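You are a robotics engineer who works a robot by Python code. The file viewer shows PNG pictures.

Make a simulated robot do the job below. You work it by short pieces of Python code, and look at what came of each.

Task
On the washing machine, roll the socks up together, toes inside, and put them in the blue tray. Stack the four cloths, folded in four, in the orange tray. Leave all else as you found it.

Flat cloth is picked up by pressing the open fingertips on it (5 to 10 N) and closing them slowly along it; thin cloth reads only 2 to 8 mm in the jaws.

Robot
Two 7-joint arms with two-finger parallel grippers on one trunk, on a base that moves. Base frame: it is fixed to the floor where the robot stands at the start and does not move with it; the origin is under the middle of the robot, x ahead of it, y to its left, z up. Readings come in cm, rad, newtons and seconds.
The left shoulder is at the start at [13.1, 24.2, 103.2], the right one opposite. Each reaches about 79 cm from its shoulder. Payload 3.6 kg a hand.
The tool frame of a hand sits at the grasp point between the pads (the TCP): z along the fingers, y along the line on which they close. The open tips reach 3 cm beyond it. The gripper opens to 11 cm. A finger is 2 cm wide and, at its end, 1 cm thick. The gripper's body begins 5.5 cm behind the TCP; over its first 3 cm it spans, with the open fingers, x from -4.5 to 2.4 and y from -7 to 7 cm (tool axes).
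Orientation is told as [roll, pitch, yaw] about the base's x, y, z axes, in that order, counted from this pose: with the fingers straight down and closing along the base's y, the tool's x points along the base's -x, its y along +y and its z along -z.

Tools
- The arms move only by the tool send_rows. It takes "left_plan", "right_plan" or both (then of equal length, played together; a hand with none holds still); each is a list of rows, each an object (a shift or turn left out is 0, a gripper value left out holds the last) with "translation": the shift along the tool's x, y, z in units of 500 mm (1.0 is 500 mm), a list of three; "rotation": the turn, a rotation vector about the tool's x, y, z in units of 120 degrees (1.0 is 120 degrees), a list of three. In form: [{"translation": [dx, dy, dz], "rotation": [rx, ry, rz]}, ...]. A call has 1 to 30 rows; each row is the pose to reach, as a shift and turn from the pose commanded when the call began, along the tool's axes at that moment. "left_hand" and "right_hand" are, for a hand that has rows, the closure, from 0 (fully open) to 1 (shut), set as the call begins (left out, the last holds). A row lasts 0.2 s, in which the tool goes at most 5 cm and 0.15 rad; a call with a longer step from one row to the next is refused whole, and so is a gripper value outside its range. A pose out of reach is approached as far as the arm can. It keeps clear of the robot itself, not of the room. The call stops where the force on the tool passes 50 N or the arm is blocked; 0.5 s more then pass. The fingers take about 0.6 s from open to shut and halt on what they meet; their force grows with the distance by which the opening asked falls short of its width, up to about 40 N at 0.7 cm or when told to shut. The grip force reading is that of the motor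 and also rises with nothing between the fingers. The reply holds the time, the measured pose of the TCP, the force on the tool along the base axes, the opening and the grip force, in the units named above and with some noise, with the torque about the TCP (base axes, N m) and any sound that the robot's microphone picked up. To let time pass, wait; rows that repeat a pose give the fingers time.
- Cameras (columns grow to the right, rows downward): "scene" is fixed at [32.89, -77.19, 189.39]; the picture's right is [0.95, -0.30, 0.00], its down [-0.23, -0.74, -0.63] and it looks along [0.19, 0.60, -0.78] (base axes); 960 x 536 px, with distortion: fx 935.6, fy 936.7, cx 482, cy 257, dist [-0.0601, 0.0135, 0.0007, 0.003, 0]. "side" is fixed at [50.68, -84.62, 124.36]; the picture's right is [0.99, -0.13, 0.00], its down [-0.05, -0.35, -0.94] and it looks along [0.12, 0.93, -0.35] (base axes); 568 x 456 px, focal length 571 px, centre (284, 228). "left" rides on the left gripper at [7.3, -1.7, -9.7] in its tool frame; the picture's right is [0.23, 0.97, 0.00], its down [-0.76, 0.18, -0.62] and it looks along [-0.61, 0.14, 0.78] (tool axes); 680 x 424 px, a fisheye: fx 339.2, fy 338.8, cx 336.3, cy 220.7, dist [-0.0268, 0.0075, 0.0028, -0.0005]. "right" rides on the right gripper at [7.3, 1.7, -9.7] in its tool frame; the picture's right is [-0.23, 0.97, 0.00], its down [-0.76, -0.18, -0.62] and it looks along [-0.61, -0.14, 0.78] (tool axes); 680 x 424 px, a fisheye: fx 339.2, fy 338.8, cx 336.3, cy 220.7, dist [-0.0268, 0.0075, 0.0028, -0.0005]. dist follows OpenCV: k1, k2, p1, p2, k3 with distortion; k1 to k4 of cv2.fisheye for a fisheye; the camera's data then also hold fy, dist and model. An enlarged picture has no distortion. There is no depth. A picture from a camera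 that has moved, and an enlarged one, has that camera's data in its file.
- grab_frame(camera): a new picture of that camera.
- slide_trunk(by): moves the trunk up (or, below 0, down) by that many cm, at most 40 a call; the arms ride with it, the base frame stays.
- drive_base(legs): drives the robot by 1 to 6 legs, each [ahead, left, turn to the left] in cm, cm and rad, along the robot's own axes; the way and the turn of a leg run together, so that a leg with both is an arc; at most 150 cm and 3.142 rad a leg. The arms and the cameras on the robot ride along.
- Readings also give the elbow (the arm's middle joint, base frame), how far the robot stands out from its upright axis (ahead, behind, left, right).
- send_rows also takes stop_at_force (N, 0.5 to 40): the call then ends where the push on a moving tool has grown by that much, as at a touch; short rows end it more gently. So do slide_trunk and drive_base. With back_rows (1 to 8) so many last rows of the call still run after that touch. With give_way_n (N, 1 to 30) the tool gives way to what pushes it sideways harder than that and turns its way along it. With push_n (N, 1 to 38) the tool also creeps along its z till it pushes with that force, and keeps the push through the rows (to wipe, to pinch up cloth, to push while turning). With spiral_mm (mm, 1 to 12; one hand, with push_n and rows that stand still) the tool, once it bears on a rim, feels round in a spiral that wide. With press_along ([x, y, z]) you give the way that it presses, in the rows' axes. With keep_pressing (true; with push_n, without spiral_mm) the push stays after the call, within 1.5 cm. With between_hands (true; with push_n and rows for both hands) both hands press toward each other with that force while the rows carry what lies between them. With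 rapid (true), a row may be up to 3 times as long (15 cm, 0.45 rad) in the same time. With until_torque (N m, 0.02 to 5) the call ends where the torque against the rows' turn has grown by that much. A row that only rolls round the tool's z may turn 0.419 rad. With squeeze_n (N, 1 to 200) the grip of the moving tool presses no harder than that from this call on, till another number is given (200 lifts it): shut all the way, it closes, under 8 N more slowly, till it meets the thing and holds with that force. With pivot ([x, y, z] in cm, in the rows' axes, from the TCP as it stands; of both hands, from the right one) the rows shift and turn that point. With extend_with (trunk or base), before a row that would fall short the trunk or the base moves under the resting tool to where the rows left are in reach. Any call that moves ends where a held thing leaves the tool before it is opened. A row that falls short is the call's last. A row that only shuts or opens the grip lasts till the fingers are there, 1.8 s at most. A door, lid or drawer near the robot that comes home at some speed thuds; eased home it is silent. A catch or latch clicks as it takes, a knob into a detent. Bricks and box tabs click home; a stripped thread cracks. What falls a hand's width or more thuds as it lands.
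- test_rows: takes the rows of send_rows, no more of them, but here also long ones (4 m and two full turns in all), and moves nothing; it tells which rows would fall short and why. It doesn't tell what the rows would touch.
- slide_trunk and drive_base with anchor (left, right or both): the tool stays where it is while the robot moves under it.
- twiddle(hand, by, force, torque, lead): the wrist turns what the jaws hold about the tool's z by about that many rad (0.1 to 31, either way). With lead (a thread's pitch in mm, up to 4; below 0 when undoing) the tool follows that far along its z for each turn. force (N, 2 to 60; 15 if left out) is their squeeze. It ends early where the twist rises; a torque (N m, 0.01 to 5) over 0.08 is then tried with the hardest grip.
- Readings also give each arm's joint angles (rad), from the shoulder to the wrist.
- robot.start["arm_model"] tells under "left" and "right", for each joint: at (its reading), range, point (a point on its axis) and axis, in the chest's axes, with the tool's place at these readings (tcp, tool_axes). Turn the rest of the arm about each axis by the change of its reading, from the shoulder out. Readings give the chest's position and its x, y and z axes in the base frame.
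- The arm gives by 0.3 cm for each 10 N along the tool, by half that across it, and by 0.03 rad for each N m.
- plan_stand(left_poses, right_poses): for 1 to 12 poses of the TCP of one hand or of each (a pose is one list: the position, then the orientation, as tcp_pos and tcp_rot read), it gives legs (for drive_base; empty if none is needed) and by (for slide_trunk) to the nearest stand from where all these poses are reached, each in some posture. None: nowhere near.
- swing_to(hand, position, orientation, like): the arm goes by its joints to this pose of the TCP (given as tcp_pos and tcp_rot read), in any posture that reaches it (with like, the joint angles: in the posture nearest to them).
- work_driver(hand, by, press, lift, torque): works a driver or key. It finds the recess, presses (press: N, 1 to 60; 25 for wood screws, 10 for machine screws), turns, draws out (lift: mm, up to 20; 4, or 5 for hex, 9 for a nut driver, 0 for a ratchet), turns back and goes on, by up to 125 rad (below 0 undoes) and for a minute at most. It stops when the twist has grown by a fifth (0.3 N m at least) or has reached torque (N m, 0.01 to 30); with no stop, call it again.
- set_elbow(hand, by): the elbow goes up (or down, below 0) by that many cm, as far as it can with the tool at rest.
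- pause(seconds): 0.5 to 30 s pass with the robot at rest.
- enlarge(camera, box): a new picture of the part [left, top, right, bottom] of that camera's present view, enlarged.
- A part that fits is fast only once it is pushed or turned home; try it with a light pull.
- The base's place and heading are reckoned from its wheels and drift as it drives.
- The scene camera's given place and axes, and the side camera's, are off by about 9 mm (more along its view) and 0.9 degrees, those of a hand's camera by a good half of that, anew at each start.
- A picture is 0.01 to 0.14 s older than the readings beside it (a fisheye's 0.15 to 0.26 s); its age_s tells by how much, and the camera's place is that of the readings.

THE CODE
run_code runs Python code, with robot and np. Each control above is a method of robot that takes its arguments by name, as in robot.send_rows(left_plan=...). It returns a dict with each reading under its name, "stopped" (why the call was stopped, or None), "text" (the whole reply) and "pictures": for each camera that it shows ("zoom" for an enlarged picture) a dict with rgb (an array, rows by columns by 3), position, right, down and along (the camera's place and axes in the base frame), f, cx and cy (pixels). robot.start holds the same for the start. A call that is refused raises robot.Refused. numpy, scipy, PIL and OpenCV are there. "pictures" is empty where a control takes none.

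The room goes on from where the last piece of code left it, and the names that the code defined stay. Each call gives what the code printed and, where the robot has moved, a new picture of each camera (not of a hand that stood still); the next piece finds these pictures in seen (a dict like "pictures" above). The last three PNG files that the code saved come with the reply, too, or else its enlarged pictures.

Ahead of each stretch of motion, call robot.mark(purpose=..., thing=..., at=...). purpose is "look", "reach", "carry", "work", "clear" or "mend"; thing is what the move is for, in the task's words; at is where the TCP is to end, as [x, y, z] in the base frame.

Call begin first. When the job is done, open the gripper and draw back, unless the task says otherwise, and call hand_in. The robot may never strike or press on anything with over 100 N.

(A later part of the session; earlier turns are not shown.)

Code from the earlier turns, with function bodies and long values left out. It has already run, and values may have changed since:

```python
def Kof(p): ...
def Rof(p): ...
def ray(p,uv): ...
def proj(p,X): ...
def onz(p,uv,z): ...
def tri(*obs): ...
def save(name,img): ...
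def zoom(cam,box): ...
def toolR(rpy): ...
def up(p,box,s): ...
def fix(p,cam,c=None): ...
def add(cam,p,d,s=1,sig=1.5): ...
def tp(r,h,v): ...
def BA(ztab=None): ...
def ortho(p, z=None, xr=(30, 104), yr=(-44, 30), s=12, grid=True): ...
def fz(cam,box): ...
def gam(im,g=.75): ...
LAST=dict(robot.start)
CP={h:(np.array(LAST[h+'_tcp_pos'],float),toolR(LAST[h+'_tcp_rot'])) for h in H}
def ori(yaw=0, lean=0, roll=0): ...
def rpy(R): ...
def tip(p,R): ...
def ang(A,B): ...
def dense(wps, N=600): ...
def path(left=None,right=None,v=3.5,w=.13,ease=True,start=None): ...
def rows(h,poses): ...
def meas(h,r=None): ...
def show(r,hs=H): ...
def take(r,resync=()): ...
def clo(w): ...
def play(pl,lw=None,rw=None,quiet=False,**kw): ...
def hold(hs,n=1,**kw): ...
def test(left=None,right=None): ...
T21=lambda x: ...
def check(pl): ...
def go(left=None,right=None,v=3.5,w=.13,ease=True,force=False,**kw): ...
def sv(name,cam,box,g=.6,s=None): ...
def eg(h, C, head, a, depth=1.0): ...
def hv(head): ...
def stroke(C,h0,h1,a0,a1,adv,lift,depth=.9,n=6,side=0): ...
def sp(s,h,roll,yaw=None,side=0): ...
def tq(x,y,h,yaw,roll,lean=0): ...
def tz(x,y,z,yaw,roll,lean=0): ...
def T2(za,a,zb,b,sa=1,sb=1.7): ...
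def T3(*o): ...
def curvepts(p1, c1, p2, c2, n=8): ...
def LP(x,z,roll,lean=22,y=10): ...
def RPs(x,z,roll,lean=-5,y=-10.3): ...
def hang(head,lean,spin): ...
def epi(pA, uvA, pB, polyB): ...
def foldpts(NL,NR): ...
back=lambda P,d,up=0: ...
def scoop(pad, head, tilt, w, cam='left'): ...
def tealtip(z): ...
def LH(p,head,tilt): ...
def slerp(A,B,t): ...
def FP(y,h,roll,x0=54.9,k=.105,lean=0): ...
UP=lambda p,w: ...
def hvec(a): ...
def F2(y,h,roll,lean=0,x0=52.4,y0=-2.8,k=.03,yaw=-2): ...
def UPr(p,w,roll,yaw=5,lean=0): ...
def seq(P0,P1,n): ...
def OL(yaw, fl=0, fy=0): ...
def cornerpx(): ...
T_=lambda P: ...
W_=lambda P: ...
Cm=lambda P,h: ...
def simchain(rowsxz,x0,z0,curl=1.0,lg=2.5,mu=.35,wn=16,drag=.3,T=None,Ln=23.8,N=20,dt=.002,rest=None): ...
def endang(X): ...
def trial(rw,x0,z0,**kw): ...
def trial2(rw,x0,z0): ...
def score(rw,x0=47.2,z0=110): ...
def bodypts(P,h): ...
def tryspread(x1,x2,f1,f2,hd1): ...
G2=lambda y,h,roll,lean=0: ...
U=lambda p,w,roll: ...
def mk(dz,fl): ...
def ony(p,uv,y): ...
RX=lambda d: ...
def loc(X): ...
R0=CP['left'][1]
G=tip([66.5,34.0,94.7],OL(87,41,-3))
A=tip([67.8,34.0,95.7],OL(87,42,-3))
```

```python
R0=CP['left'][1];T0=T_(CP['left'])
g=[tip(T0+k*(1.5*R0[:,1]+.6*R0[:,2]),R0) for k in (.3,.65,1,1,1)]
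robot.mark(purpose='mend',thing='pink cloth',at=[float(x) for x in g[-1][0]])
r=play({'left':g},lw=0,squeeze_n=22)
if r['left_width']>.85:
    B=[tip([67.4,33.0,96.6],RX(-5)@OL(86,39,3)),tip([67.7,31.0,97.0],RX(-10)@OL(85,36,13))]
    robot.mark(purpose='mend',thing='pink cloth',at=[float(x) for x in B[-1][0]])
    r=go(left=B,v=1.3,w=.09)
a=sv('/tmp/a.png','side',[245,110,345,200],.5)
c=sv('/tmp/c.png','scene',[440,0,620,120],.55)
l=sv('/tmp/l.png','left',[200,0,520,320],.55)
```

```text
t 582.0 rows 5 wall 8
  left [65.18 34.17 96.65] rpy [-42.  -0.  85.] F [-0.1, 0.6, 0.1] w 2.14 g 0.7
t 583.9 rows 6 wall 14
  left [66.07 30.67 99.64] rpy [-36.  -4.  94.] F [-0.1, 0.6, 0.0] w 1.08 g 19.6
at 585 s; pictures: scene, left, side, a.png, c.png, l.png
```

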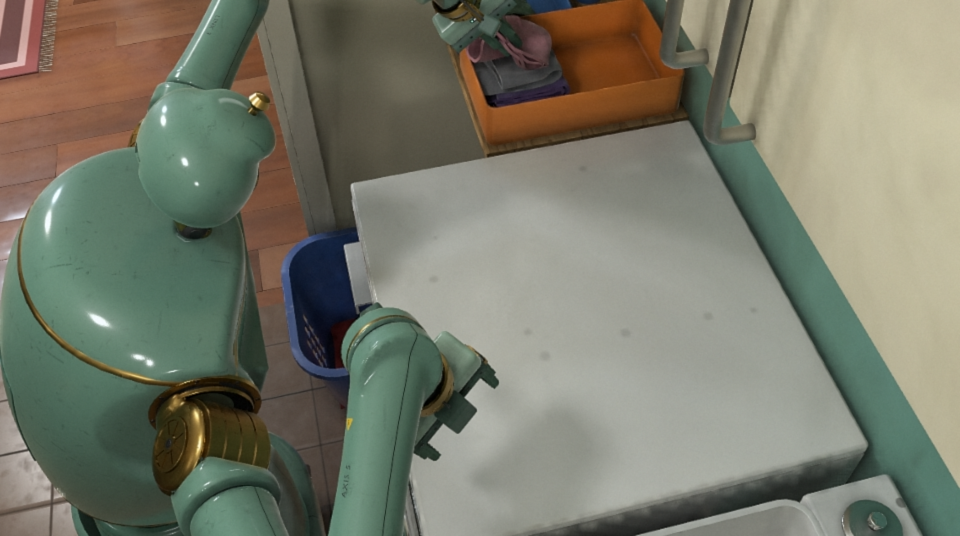

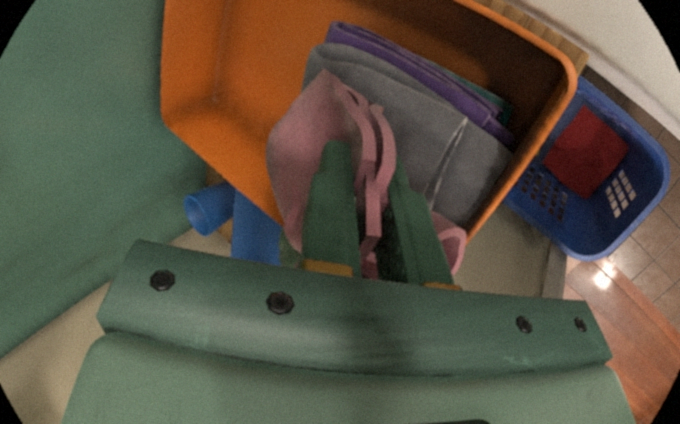

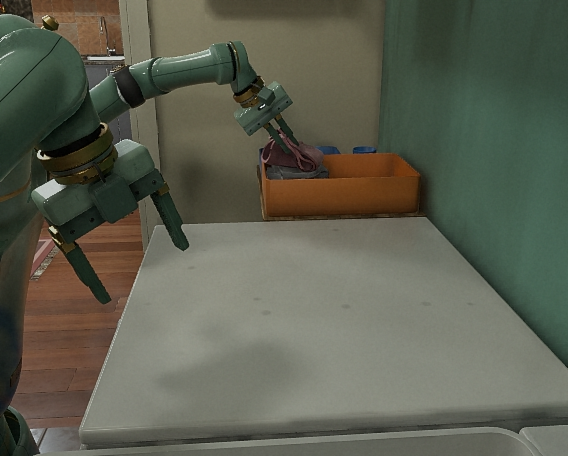

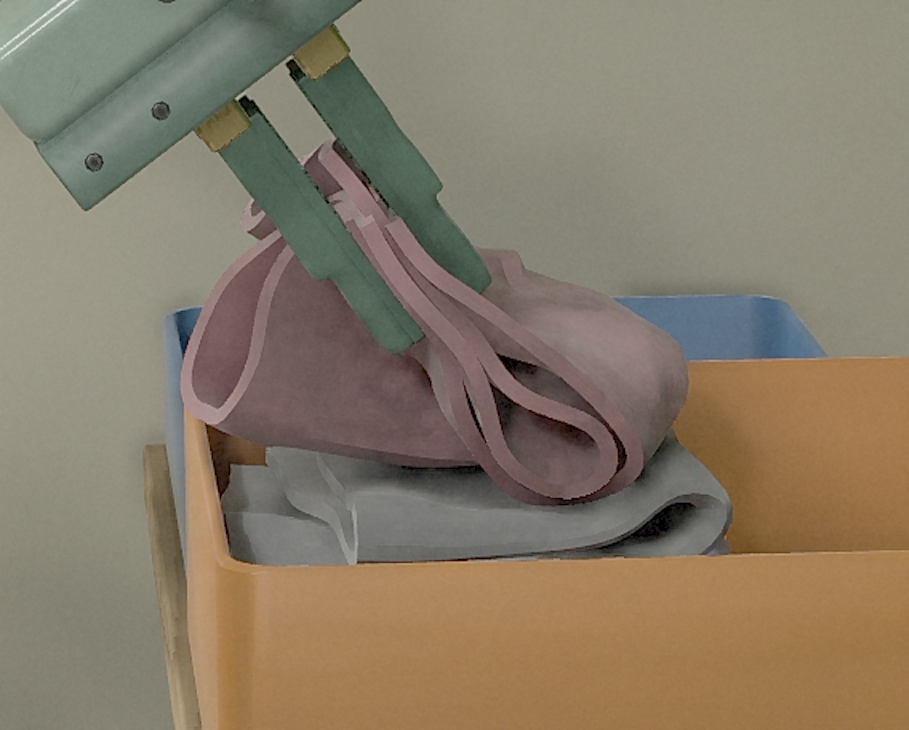

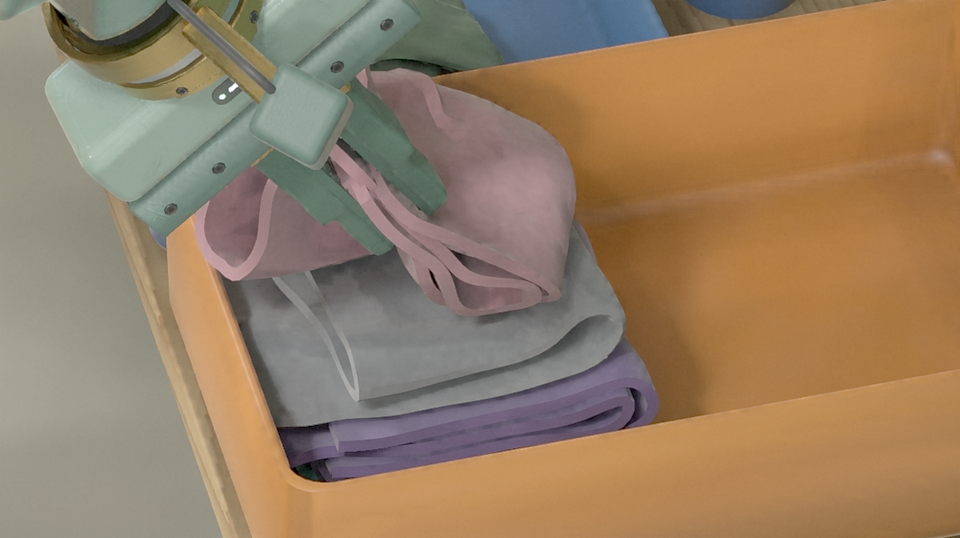

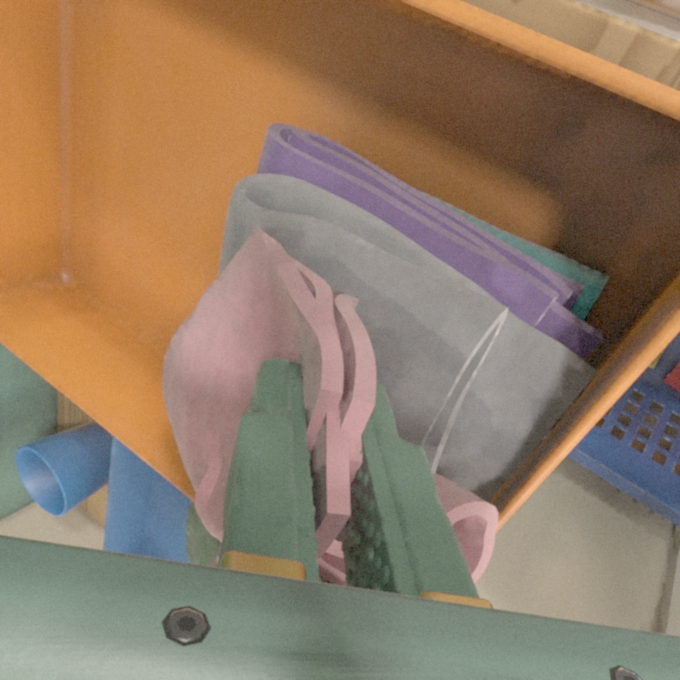

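```python
import linecache
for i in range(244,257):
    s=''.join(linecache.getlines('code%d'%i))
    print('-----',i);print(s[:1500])
s=seen['scene']
print(onz(s,np.array([(356,184),(420,172),(480,160)]),84.9))
```

```text
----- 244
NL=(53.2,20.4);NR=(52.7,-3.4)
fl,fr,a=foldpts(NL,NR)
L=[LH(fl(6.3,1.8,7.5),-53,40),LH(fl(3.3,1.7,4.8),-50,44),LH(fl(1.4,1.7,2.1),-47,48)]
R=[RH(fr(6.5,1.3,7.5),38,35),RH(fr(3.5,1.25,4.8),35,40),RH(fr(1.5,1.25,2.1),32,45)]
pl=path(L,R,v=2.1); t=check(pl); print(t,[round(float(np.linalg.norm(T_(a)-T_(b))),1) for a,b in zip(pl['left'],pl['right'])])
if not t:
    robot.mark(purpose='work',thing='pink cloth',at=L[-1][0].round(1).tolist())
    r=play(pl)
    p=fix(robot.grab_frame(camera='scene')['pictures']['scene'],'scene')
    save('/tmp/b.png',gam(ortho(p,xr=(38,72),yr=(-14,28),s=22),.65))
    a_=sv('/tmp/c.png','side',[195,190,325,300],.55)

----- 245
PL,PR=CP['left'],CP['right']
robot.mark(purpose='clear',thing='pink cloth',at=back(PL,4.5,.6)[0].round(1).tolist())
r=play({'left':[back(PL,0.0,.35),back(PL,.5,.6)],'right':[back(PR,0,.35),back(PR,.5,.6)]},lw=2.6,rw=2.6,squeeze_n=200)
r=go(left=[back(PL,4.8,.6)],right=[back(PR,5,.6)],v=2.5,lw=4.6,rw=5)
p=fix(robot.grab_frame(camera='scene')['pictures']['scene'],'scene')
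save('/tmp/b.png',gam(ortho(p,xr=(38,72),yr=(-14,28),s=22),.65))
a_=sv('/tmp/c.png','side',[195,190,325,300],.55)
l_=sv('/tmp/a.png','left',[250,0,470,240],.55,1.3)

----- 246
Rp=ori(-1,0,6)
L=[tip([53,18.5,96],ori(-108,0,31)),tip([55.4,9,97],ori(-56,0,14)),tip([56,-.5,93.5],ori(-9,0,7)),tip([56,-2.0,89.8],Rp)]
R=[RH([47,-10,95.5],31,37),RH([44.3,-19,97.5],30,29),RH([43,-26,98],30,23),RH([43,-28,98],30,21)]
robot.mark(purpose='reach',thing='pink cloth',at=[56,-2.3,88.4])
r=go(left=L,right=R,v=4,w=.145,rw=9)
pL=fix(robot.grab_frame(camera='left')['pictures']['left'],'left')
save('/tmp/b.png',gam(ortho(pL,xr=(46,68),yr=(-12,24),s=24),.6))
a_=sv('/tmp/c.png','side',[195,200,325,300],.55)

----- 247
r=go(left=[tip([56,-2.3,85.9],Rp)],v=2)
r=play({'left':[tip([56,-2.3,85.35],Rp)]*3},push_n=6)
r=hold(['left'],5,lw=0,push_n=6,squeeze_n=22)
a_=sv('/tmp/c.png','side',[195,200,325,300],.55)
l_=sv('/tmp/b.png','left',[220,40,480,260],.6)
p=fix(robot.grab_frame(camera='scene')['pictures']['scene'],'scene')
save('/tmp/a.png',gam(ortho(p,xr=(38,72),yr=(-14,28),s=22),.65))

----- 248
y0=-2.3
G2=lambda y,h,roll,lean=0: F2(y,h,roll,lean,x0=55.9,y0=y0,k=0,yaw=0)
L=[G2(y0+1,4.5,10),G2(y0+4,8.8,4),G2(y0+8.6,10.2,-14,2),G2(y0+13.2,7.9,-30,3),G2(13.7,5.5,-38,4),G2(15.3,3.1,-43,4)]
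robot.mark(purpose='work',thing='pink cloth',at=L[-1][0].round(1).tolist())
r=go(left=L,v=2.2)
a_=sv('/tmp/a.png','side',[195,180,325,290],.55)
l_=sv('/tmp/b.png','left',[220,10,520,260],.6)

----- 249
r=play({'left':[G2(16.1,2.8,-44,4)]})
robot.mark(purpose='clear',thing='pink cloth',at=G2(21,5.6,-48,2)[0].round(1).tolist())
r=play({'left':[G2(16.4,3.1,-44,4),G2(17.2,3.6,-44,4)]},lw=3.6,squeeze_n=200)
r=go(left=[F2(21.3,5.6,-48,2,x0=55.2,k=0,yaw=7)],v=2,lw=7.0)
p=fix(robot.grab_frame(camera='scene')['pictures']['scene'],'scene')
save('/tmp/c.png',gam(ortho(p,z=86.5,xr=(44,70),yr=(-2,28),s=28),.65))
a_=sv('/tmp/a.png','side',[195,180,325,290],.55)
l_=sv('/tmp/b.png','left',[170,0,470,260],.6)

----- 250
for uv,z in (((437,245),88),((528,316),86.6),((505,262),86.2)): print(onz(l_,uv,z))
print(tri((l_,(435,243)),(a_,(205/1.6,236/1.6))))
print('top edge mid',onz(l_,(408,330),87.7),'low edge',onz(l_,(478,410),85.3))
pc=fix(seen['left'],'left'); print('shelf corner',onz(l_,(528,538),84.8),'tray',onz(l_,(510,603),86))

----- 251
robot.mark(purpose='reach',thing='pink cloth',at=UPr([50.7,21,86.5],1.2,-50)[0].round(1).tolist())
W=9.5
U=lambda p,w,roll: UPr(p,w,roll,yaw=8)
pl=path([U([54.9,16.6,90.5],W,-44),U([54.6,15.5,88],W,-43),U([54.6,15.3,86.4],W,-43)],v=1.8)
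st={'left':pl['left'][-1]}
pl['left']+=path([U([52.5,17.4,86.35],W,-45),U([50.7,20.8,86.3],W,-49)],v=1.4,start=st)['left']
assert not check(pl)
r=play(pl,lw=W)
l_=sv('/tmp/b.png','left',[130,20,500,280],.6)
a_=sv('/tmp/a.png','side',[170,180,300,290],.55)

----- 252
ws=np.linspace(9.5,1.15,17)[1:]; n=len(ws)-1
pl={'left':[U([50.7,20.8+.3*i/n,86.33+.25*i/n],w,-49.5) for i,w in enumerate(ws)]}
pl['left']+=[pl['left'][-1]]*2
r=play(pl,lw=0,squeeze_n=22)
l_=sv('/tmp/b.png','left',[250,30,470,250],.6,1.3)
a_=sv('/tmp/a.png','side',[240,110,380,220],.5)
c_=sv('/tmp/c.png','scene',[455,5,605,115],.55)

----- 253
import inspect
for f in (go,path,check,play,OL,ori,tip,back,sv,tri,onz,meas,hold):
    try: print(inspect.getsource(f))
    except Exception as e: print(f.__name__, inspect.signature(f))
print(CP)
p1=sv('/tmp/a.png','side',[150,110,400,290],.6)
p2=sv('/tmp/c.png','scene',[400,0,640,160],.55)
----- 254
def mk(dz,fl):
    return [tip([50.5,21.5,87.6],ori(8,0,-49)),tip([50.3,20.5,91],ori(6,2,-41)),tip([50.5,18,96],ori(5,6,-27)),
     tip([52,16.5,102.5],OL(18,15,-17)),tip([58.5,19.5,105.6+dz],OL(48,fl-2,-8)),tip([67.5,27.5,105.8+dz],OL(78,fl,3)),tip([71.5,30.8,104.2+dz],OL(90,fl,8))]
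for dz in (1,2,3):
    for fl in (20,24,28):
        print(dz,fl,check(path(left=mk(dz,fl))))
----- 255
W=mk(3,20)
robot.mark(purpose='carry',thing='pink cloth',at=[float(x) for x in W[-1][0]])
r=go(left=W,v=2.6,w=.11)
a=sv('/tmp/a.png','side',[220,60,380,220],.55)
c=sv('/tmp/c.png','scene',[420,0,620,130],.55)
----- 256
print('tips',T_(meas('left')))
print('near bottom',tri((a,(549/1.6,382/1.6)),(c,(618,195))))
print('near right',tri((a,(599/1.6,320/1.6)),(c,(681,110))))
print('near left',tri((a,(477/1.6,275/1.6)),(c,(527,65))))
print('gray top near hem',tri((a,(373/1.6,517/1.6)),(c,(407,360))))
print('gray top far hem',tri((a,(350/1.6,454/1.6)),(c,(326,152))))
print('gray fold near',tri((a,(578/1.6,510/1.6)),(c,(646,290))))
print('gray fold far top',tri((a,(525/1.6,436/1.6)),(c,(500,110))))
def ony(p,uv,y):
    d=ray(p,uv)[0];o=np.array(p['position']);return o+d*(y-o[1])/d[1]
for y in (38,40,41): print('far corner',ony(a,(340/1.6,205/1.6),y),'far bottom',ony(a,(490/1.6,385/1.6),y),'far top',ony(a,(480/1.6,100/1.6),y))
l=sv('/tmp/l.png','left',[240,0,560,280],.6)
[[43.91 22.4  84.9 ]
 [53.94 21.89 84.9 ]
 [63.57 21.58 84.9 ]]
at 585 s; pictures: none, as the robot has not moved
```

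```python
C1=[tip([69.5,32,102],OL(85,27,8)),tip([68.5,31,107],OL(82,21,4)),tip([65,25.5,108],OL(68,20,0)),tip([58,17,106],OL(38,17,-5)),tip([54,11.5,100],OL(8,9,-8))]
C2=[tip([53.5,11,95.5],ori(0,6,-14)),tip([53,14,92],ori(0,4,-27)),tip([51.5,18,89.3],ori(0,2,-40)),tip([49.5,20.8,87.4],ori(2,0,-47)),tip([47.5,21.5,86.5],ori(3,0,-49))]
print(check(path(left=C1+C2,v=2.6,w=.12)))
```

```text
None
at 589 s; pictures: scene, side
```

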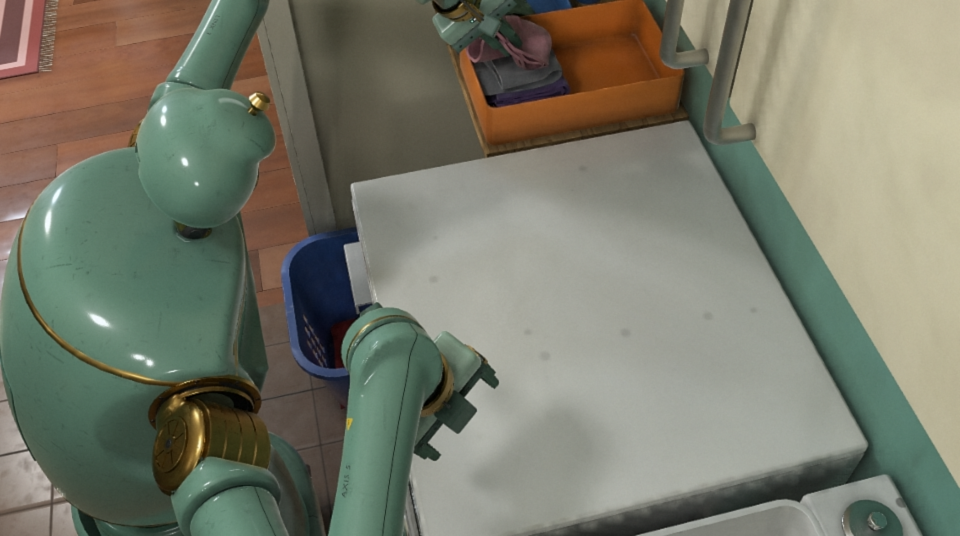

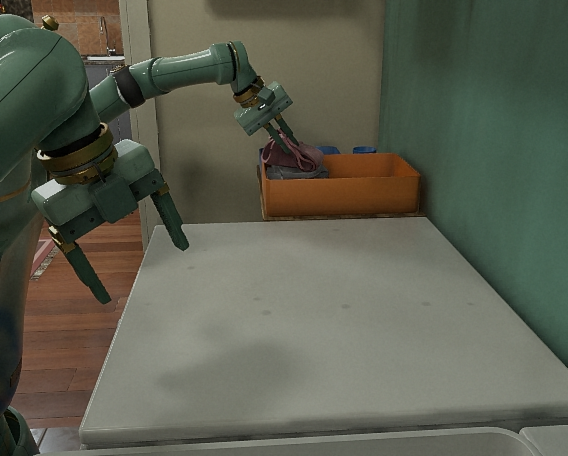

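```python
robot.mark(purpose='mend',thing='pink cloth',at=C1[-1][0].round(1).tolist())
r=go(left=C1,v=2.8,w=.125)
a=sv('/tmp/a.png','side',[170,110,340,260],.5)
c=sv('/tmp/c.png','scene',[360,0,620,230],.55)
l=sv('/tmp/l.png','left',[200,0,520,320],.55)
```

```text
t 592.9 rows 16 wall 20
  left [ 53.53  11.89 103.  ] rpy [-9. -8.  8.] F [-0.3, 0.0, -0.1] w 1.05 g 20.5
at 594 s; pictures: scene, left, side, a.png, c.png, l.png
```

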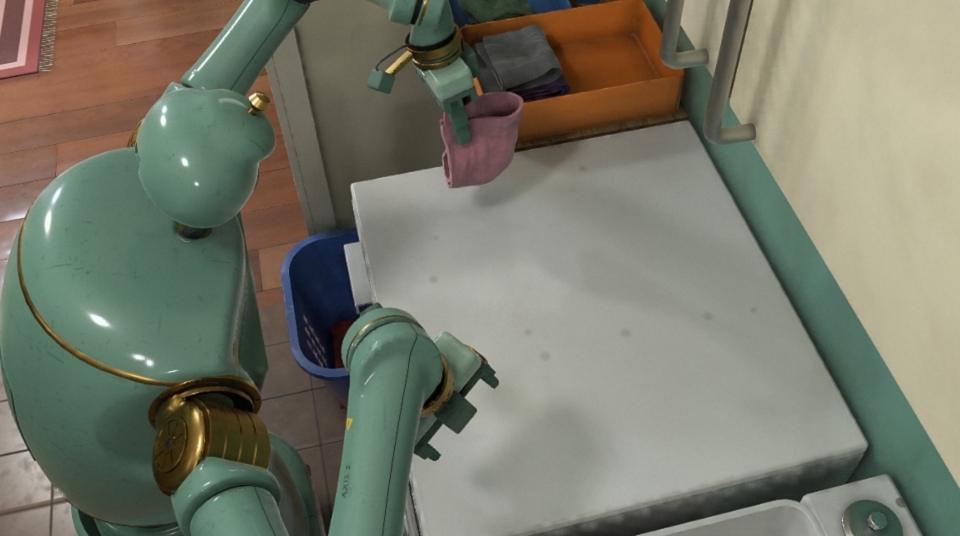

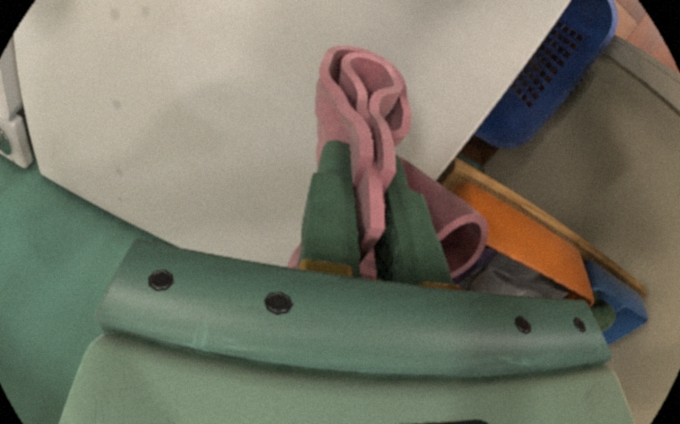

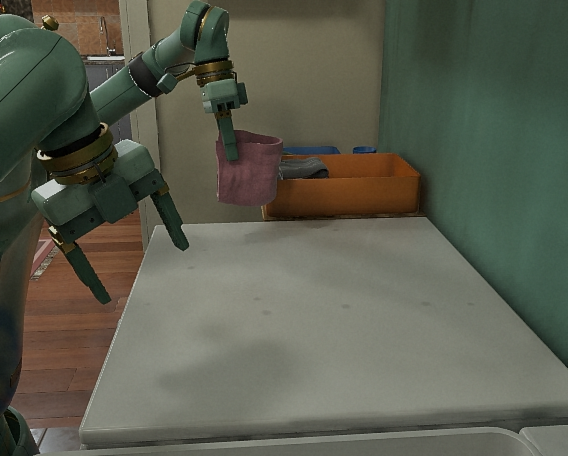

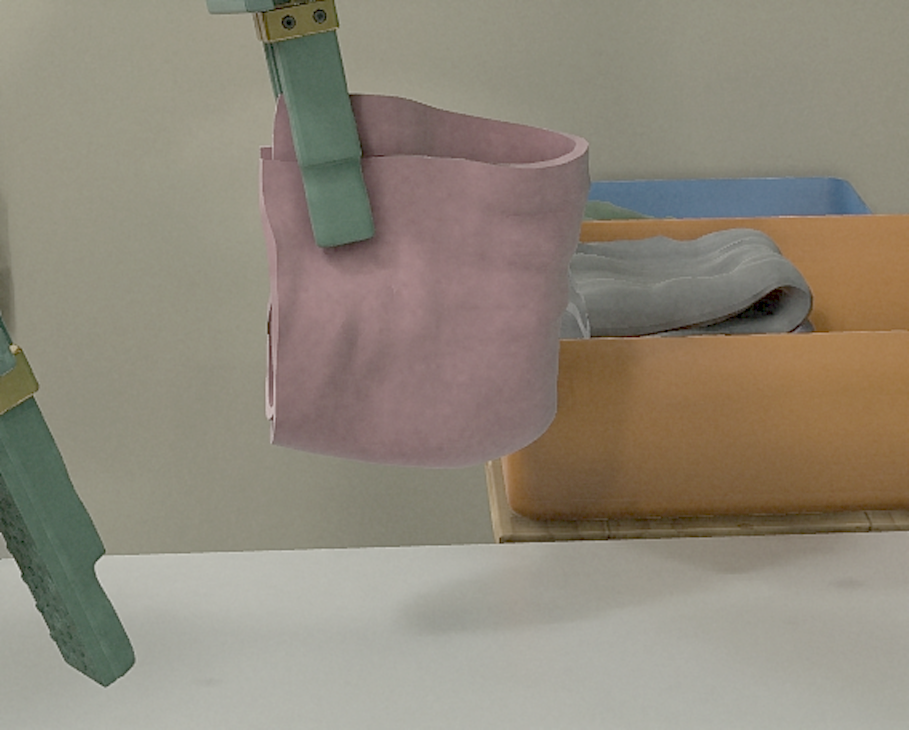

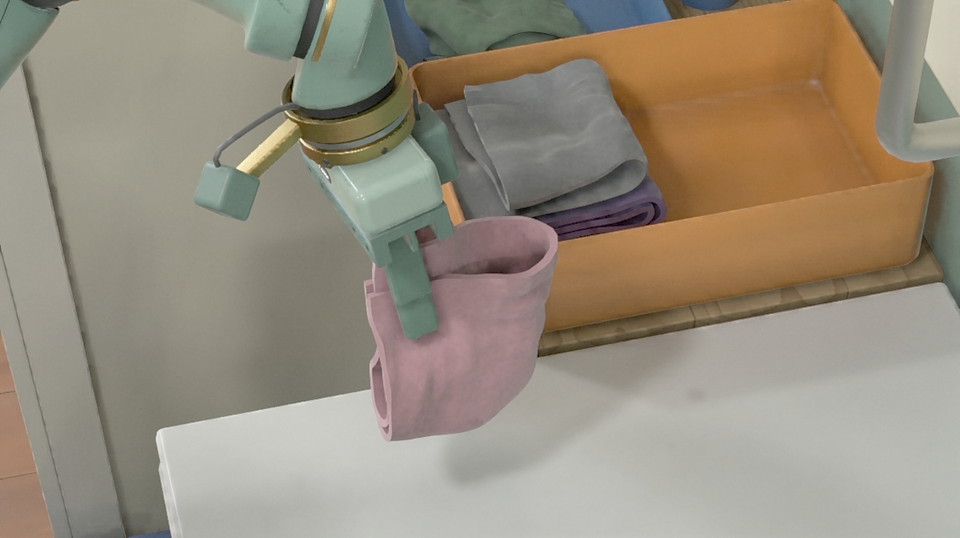

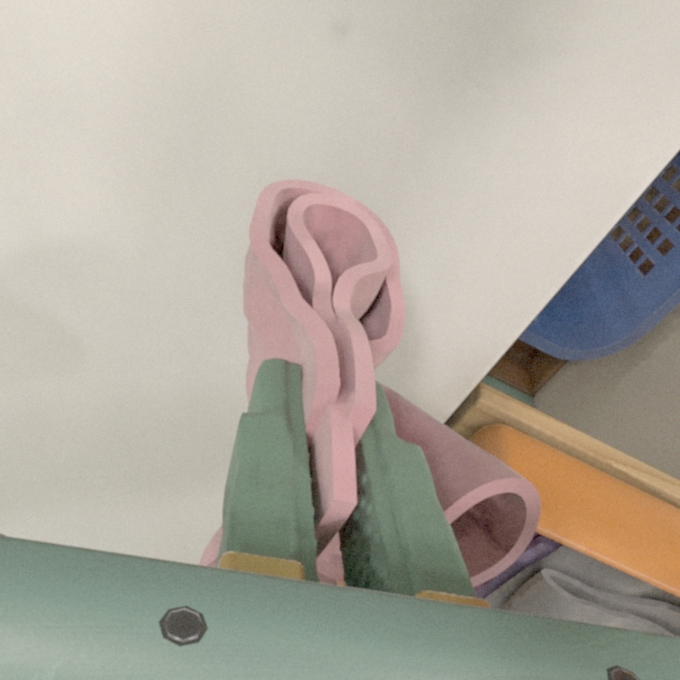

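```python
C2=[tip([51.8,11.5,94.2],ori(2,8,-14)),tip([51,14.3,91.3],ori(0,5,-27)),tip([50.3,18,89],ori(-1,2,-40)),tip([49,20.5,87.3],ori(-1,0,-47)),tip([47.4,21.2,86.6],ori(-1,0,-49))]
robot.mark(purpose='mend',thing='pink cloth',at=C2[-1][0].round(1).tolist())
r=go(left=C2,v=2.0,w=.11)
a=sv('/tmp/a.png','side',[160,165,290,265],.5)
c=sv('/tmp/c.png','scene',[350,100,530,240],.55)
l=sv('/tmp/l.png','left',[200,0,520,320],.55)
```

```text
t 596.4 rows 12 wall 14
  left [47.52 23.51 88.65] rpy [-49.  -0.  -1.] F [0.3, -0.1, 0.6] w 1.08 g 20.4
at 596 s; pictures: scene, left, side, a.png, c.png, l.png
```

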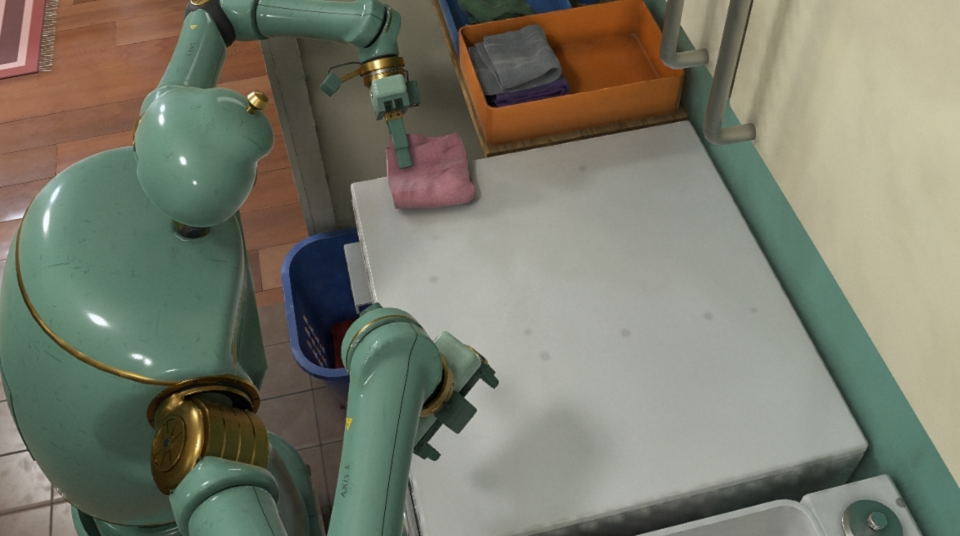

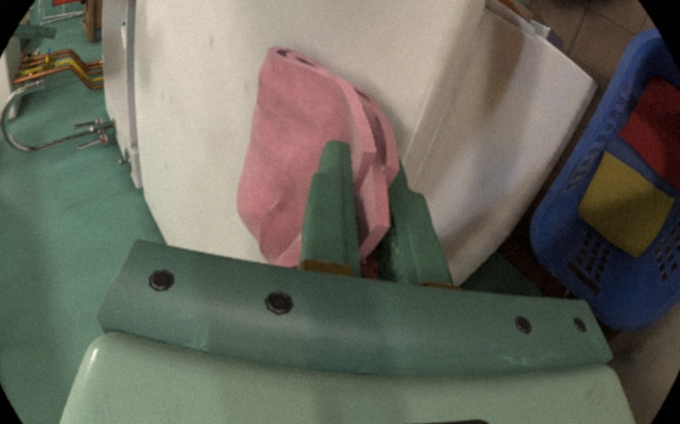

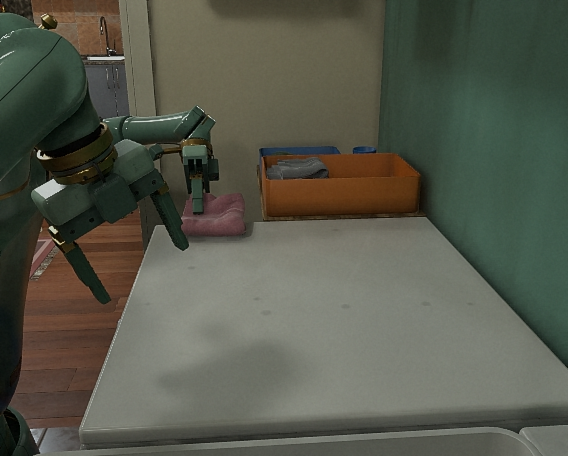

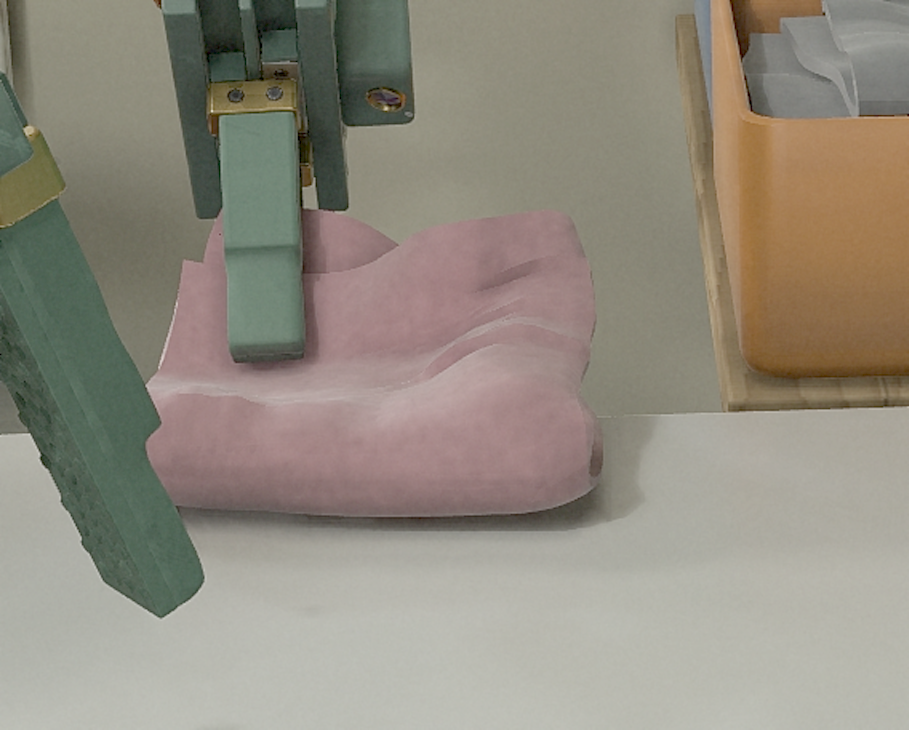

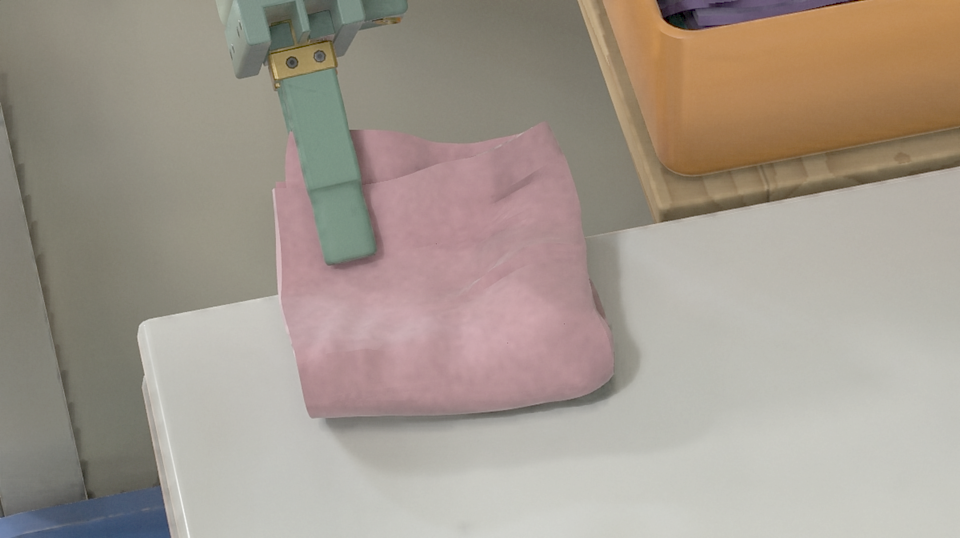

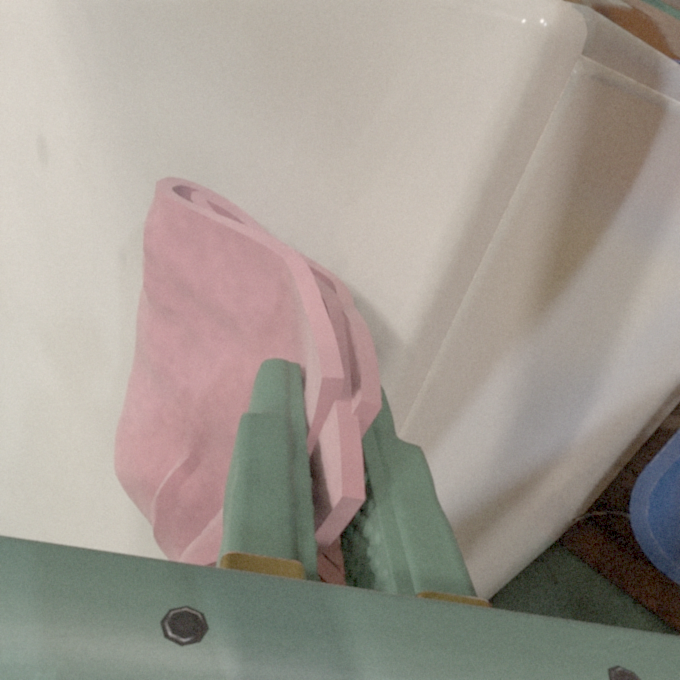

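```python
U=lambda p,w,roll=-49,yaw=0: UPr(p,w,roll,yaw=yaw)
P0=CP['left']
O=[back(P0,.15),back(P0,.3,.1)]
st={'left':O[-1]}
pl={'left':O+path([U([47.6,21.0,88.9],9.5),U([49.3,21.0,89.0],9.5),U([51.1,21.0,88.6],9.5)],v=1.5,start=st)['left']}
print(check(pl))
robot.mark(purpose='mend',thing='pink cloth',at=pl['left'][-1][0].round(1).tolist())
r=play(pl,lw=9.5,squeeze_n=200)
a=sv('/tmp/a.png','side',[160,165,290,265],.5)
c=sv('/tmp/c.png','scene',[350,100,530,240],.55)
l=sv('/tmp/l.png','left',[170,0,540,320],.55)
```

```text
None
t 598.3 rows 8 wall 6
  left [51.16 26.37 87.05] rpy [-49.  -0.  -0.] F [-0.1, -0.1, -0.2] w 9.46 g 0.1
at 598 s; pictures: scene, left, side, a.png, c.png, l.png
```

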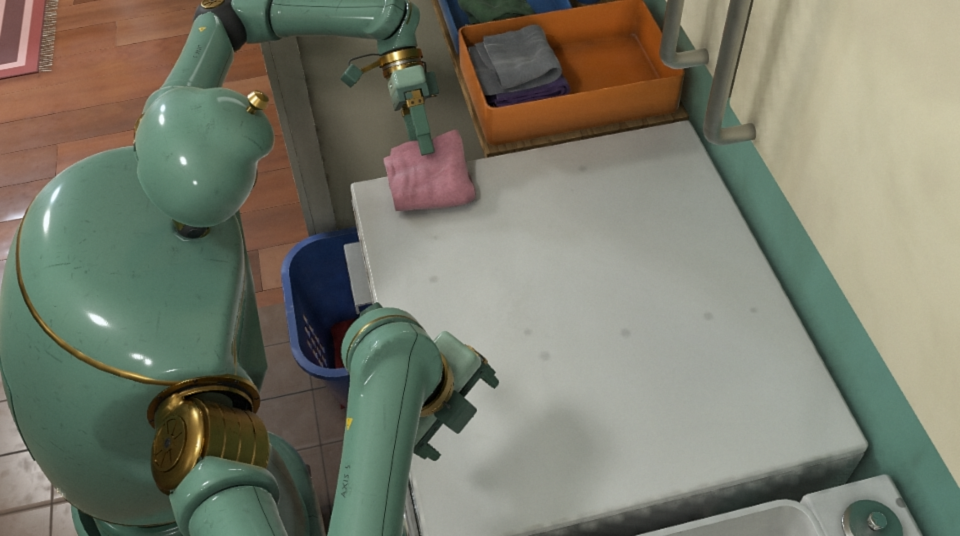

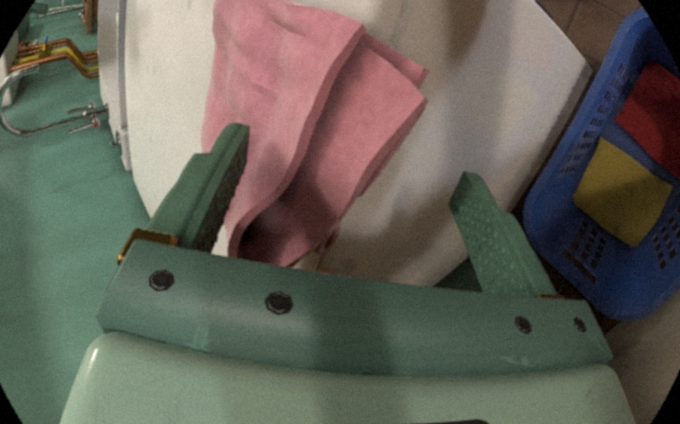

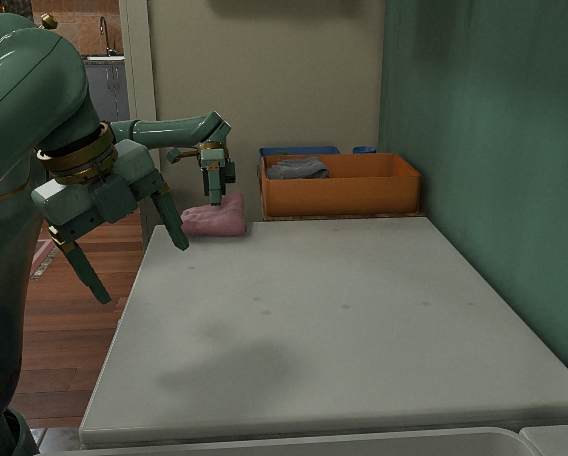

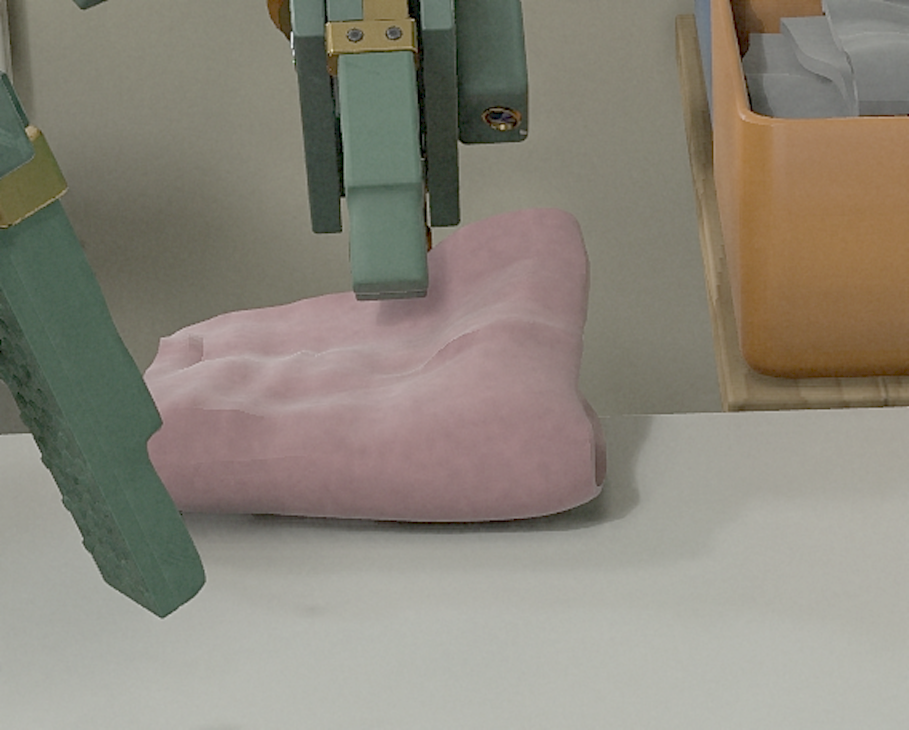

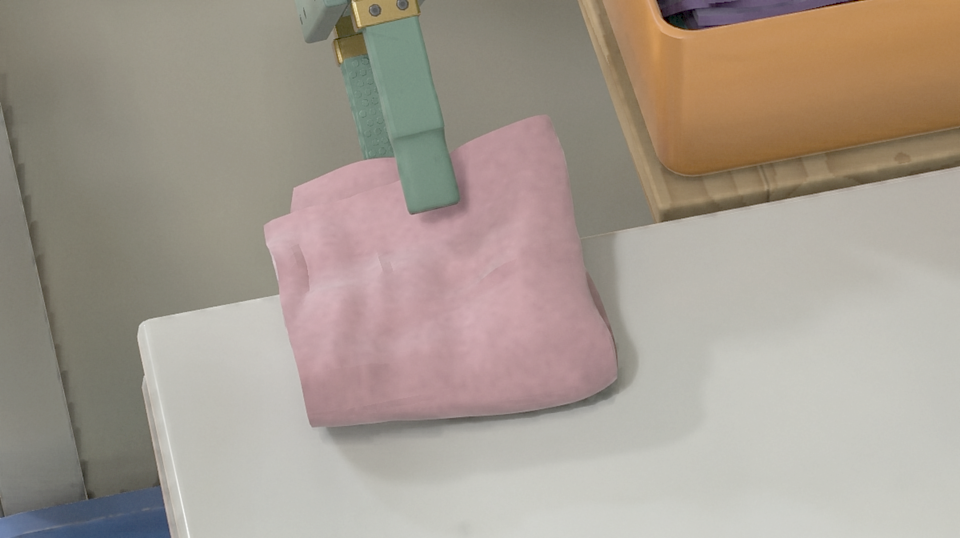

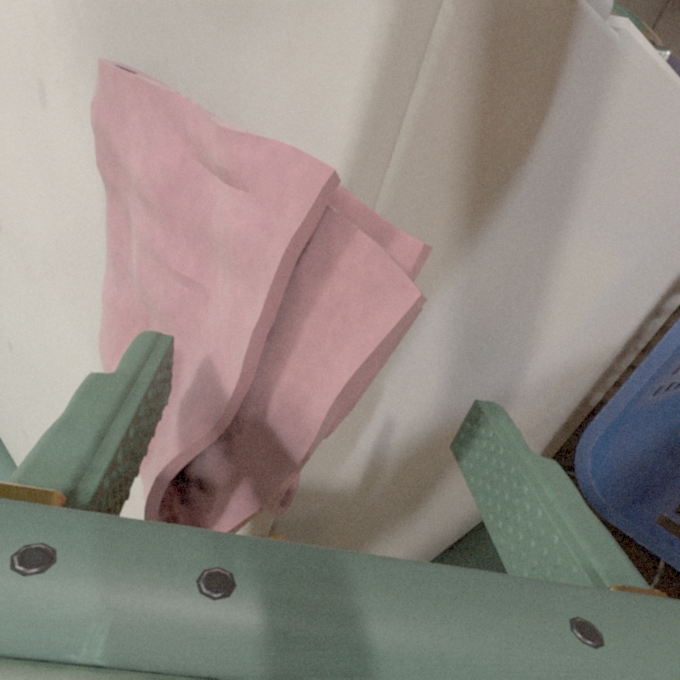

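```python
print('top near corner',tri((l,(337,172)),(c,(265,227)),(a,(160/1.6,338/1.6))))
print('second near corner',tri((l,(423,294)),(c,(293,188))))
print('fold near',tri((l,(100,62)),(c,(310,426))))
print('top far corner',tri((c,(547,116)),(a,(565/1.6,210/1.6))))
print('fold far',tri((c,(617,372)),(a,(606/1.6,470/1.6))))
for y in (24.5,25.5): print('low near',ony(l,(429,247),y),'low far',ony(l,(288,500),y))
l2=sv('/tmp/l.png','left',[220,140,400,280],.5)
```

```text
top near corner (array([44.68, 23.99, 86.54]), array([0.6 , 0.17, 0.42]))
second near corner (array([46.54, 26.67, 85.72]), array([0.38, 0.38]))
fold near (array([44.25, 12.84, 86.97]), array([0.44, 0.44]))
top far corner (array([55.91, 22.88, 90.2 ]), array([0.08, 0.08]))
fold far (array([55.99, 12.72, 86.16]), array([0.21, 0.21]))
low near [46.59 24.5  82.73] low far [55.23 24.5  85.63]
low near [46.3  25.5  84.33] low far [53.81 25.5  86.86]
at 598 s; pictures: l.png
```

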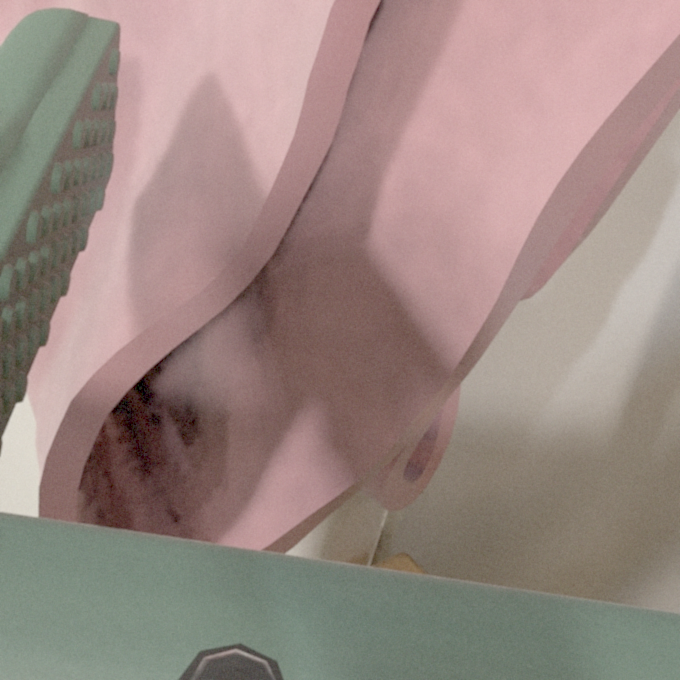

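```python
ws=np.linspace(9.5,1.15,17)[1:]; n=len(ws)-1
pl={'left':[U([51.0,np.interp(i,[0,5,15],[20.9,20.7,21.0]),np.interp(i,[0,6,15],[88.3,86.6,86.65])],w,-49.5) for i,w in enumerate(ws)]}
pl['left']+=[pl['left'][-1]]*2
print(check(pl))
robot.mark(purpose='reach',thing='pink cloth',at=pl['left'][-1][0].round(1).tolist())
r=play(pl,lw=0,squeeze_n=22)
a=sv('/tmp/a.png','side',[160,165,290,265],.5)
c=sv('/tmp/c.png','scene',[350,100,530,240],.55)
l=sv('/tmp/l.png','left',[200,0,520,320],.55)
```

```text
None
t 602.4 rows 18 wall 15
  left [51.08 23.7  88.26] rpy [-49.  -0.  -0.] F [0.4, -0.5, 1.4] w 1.36 g 16.6
at 602 s; pictures: scene, left, side, a.png, c.png, l.png
```

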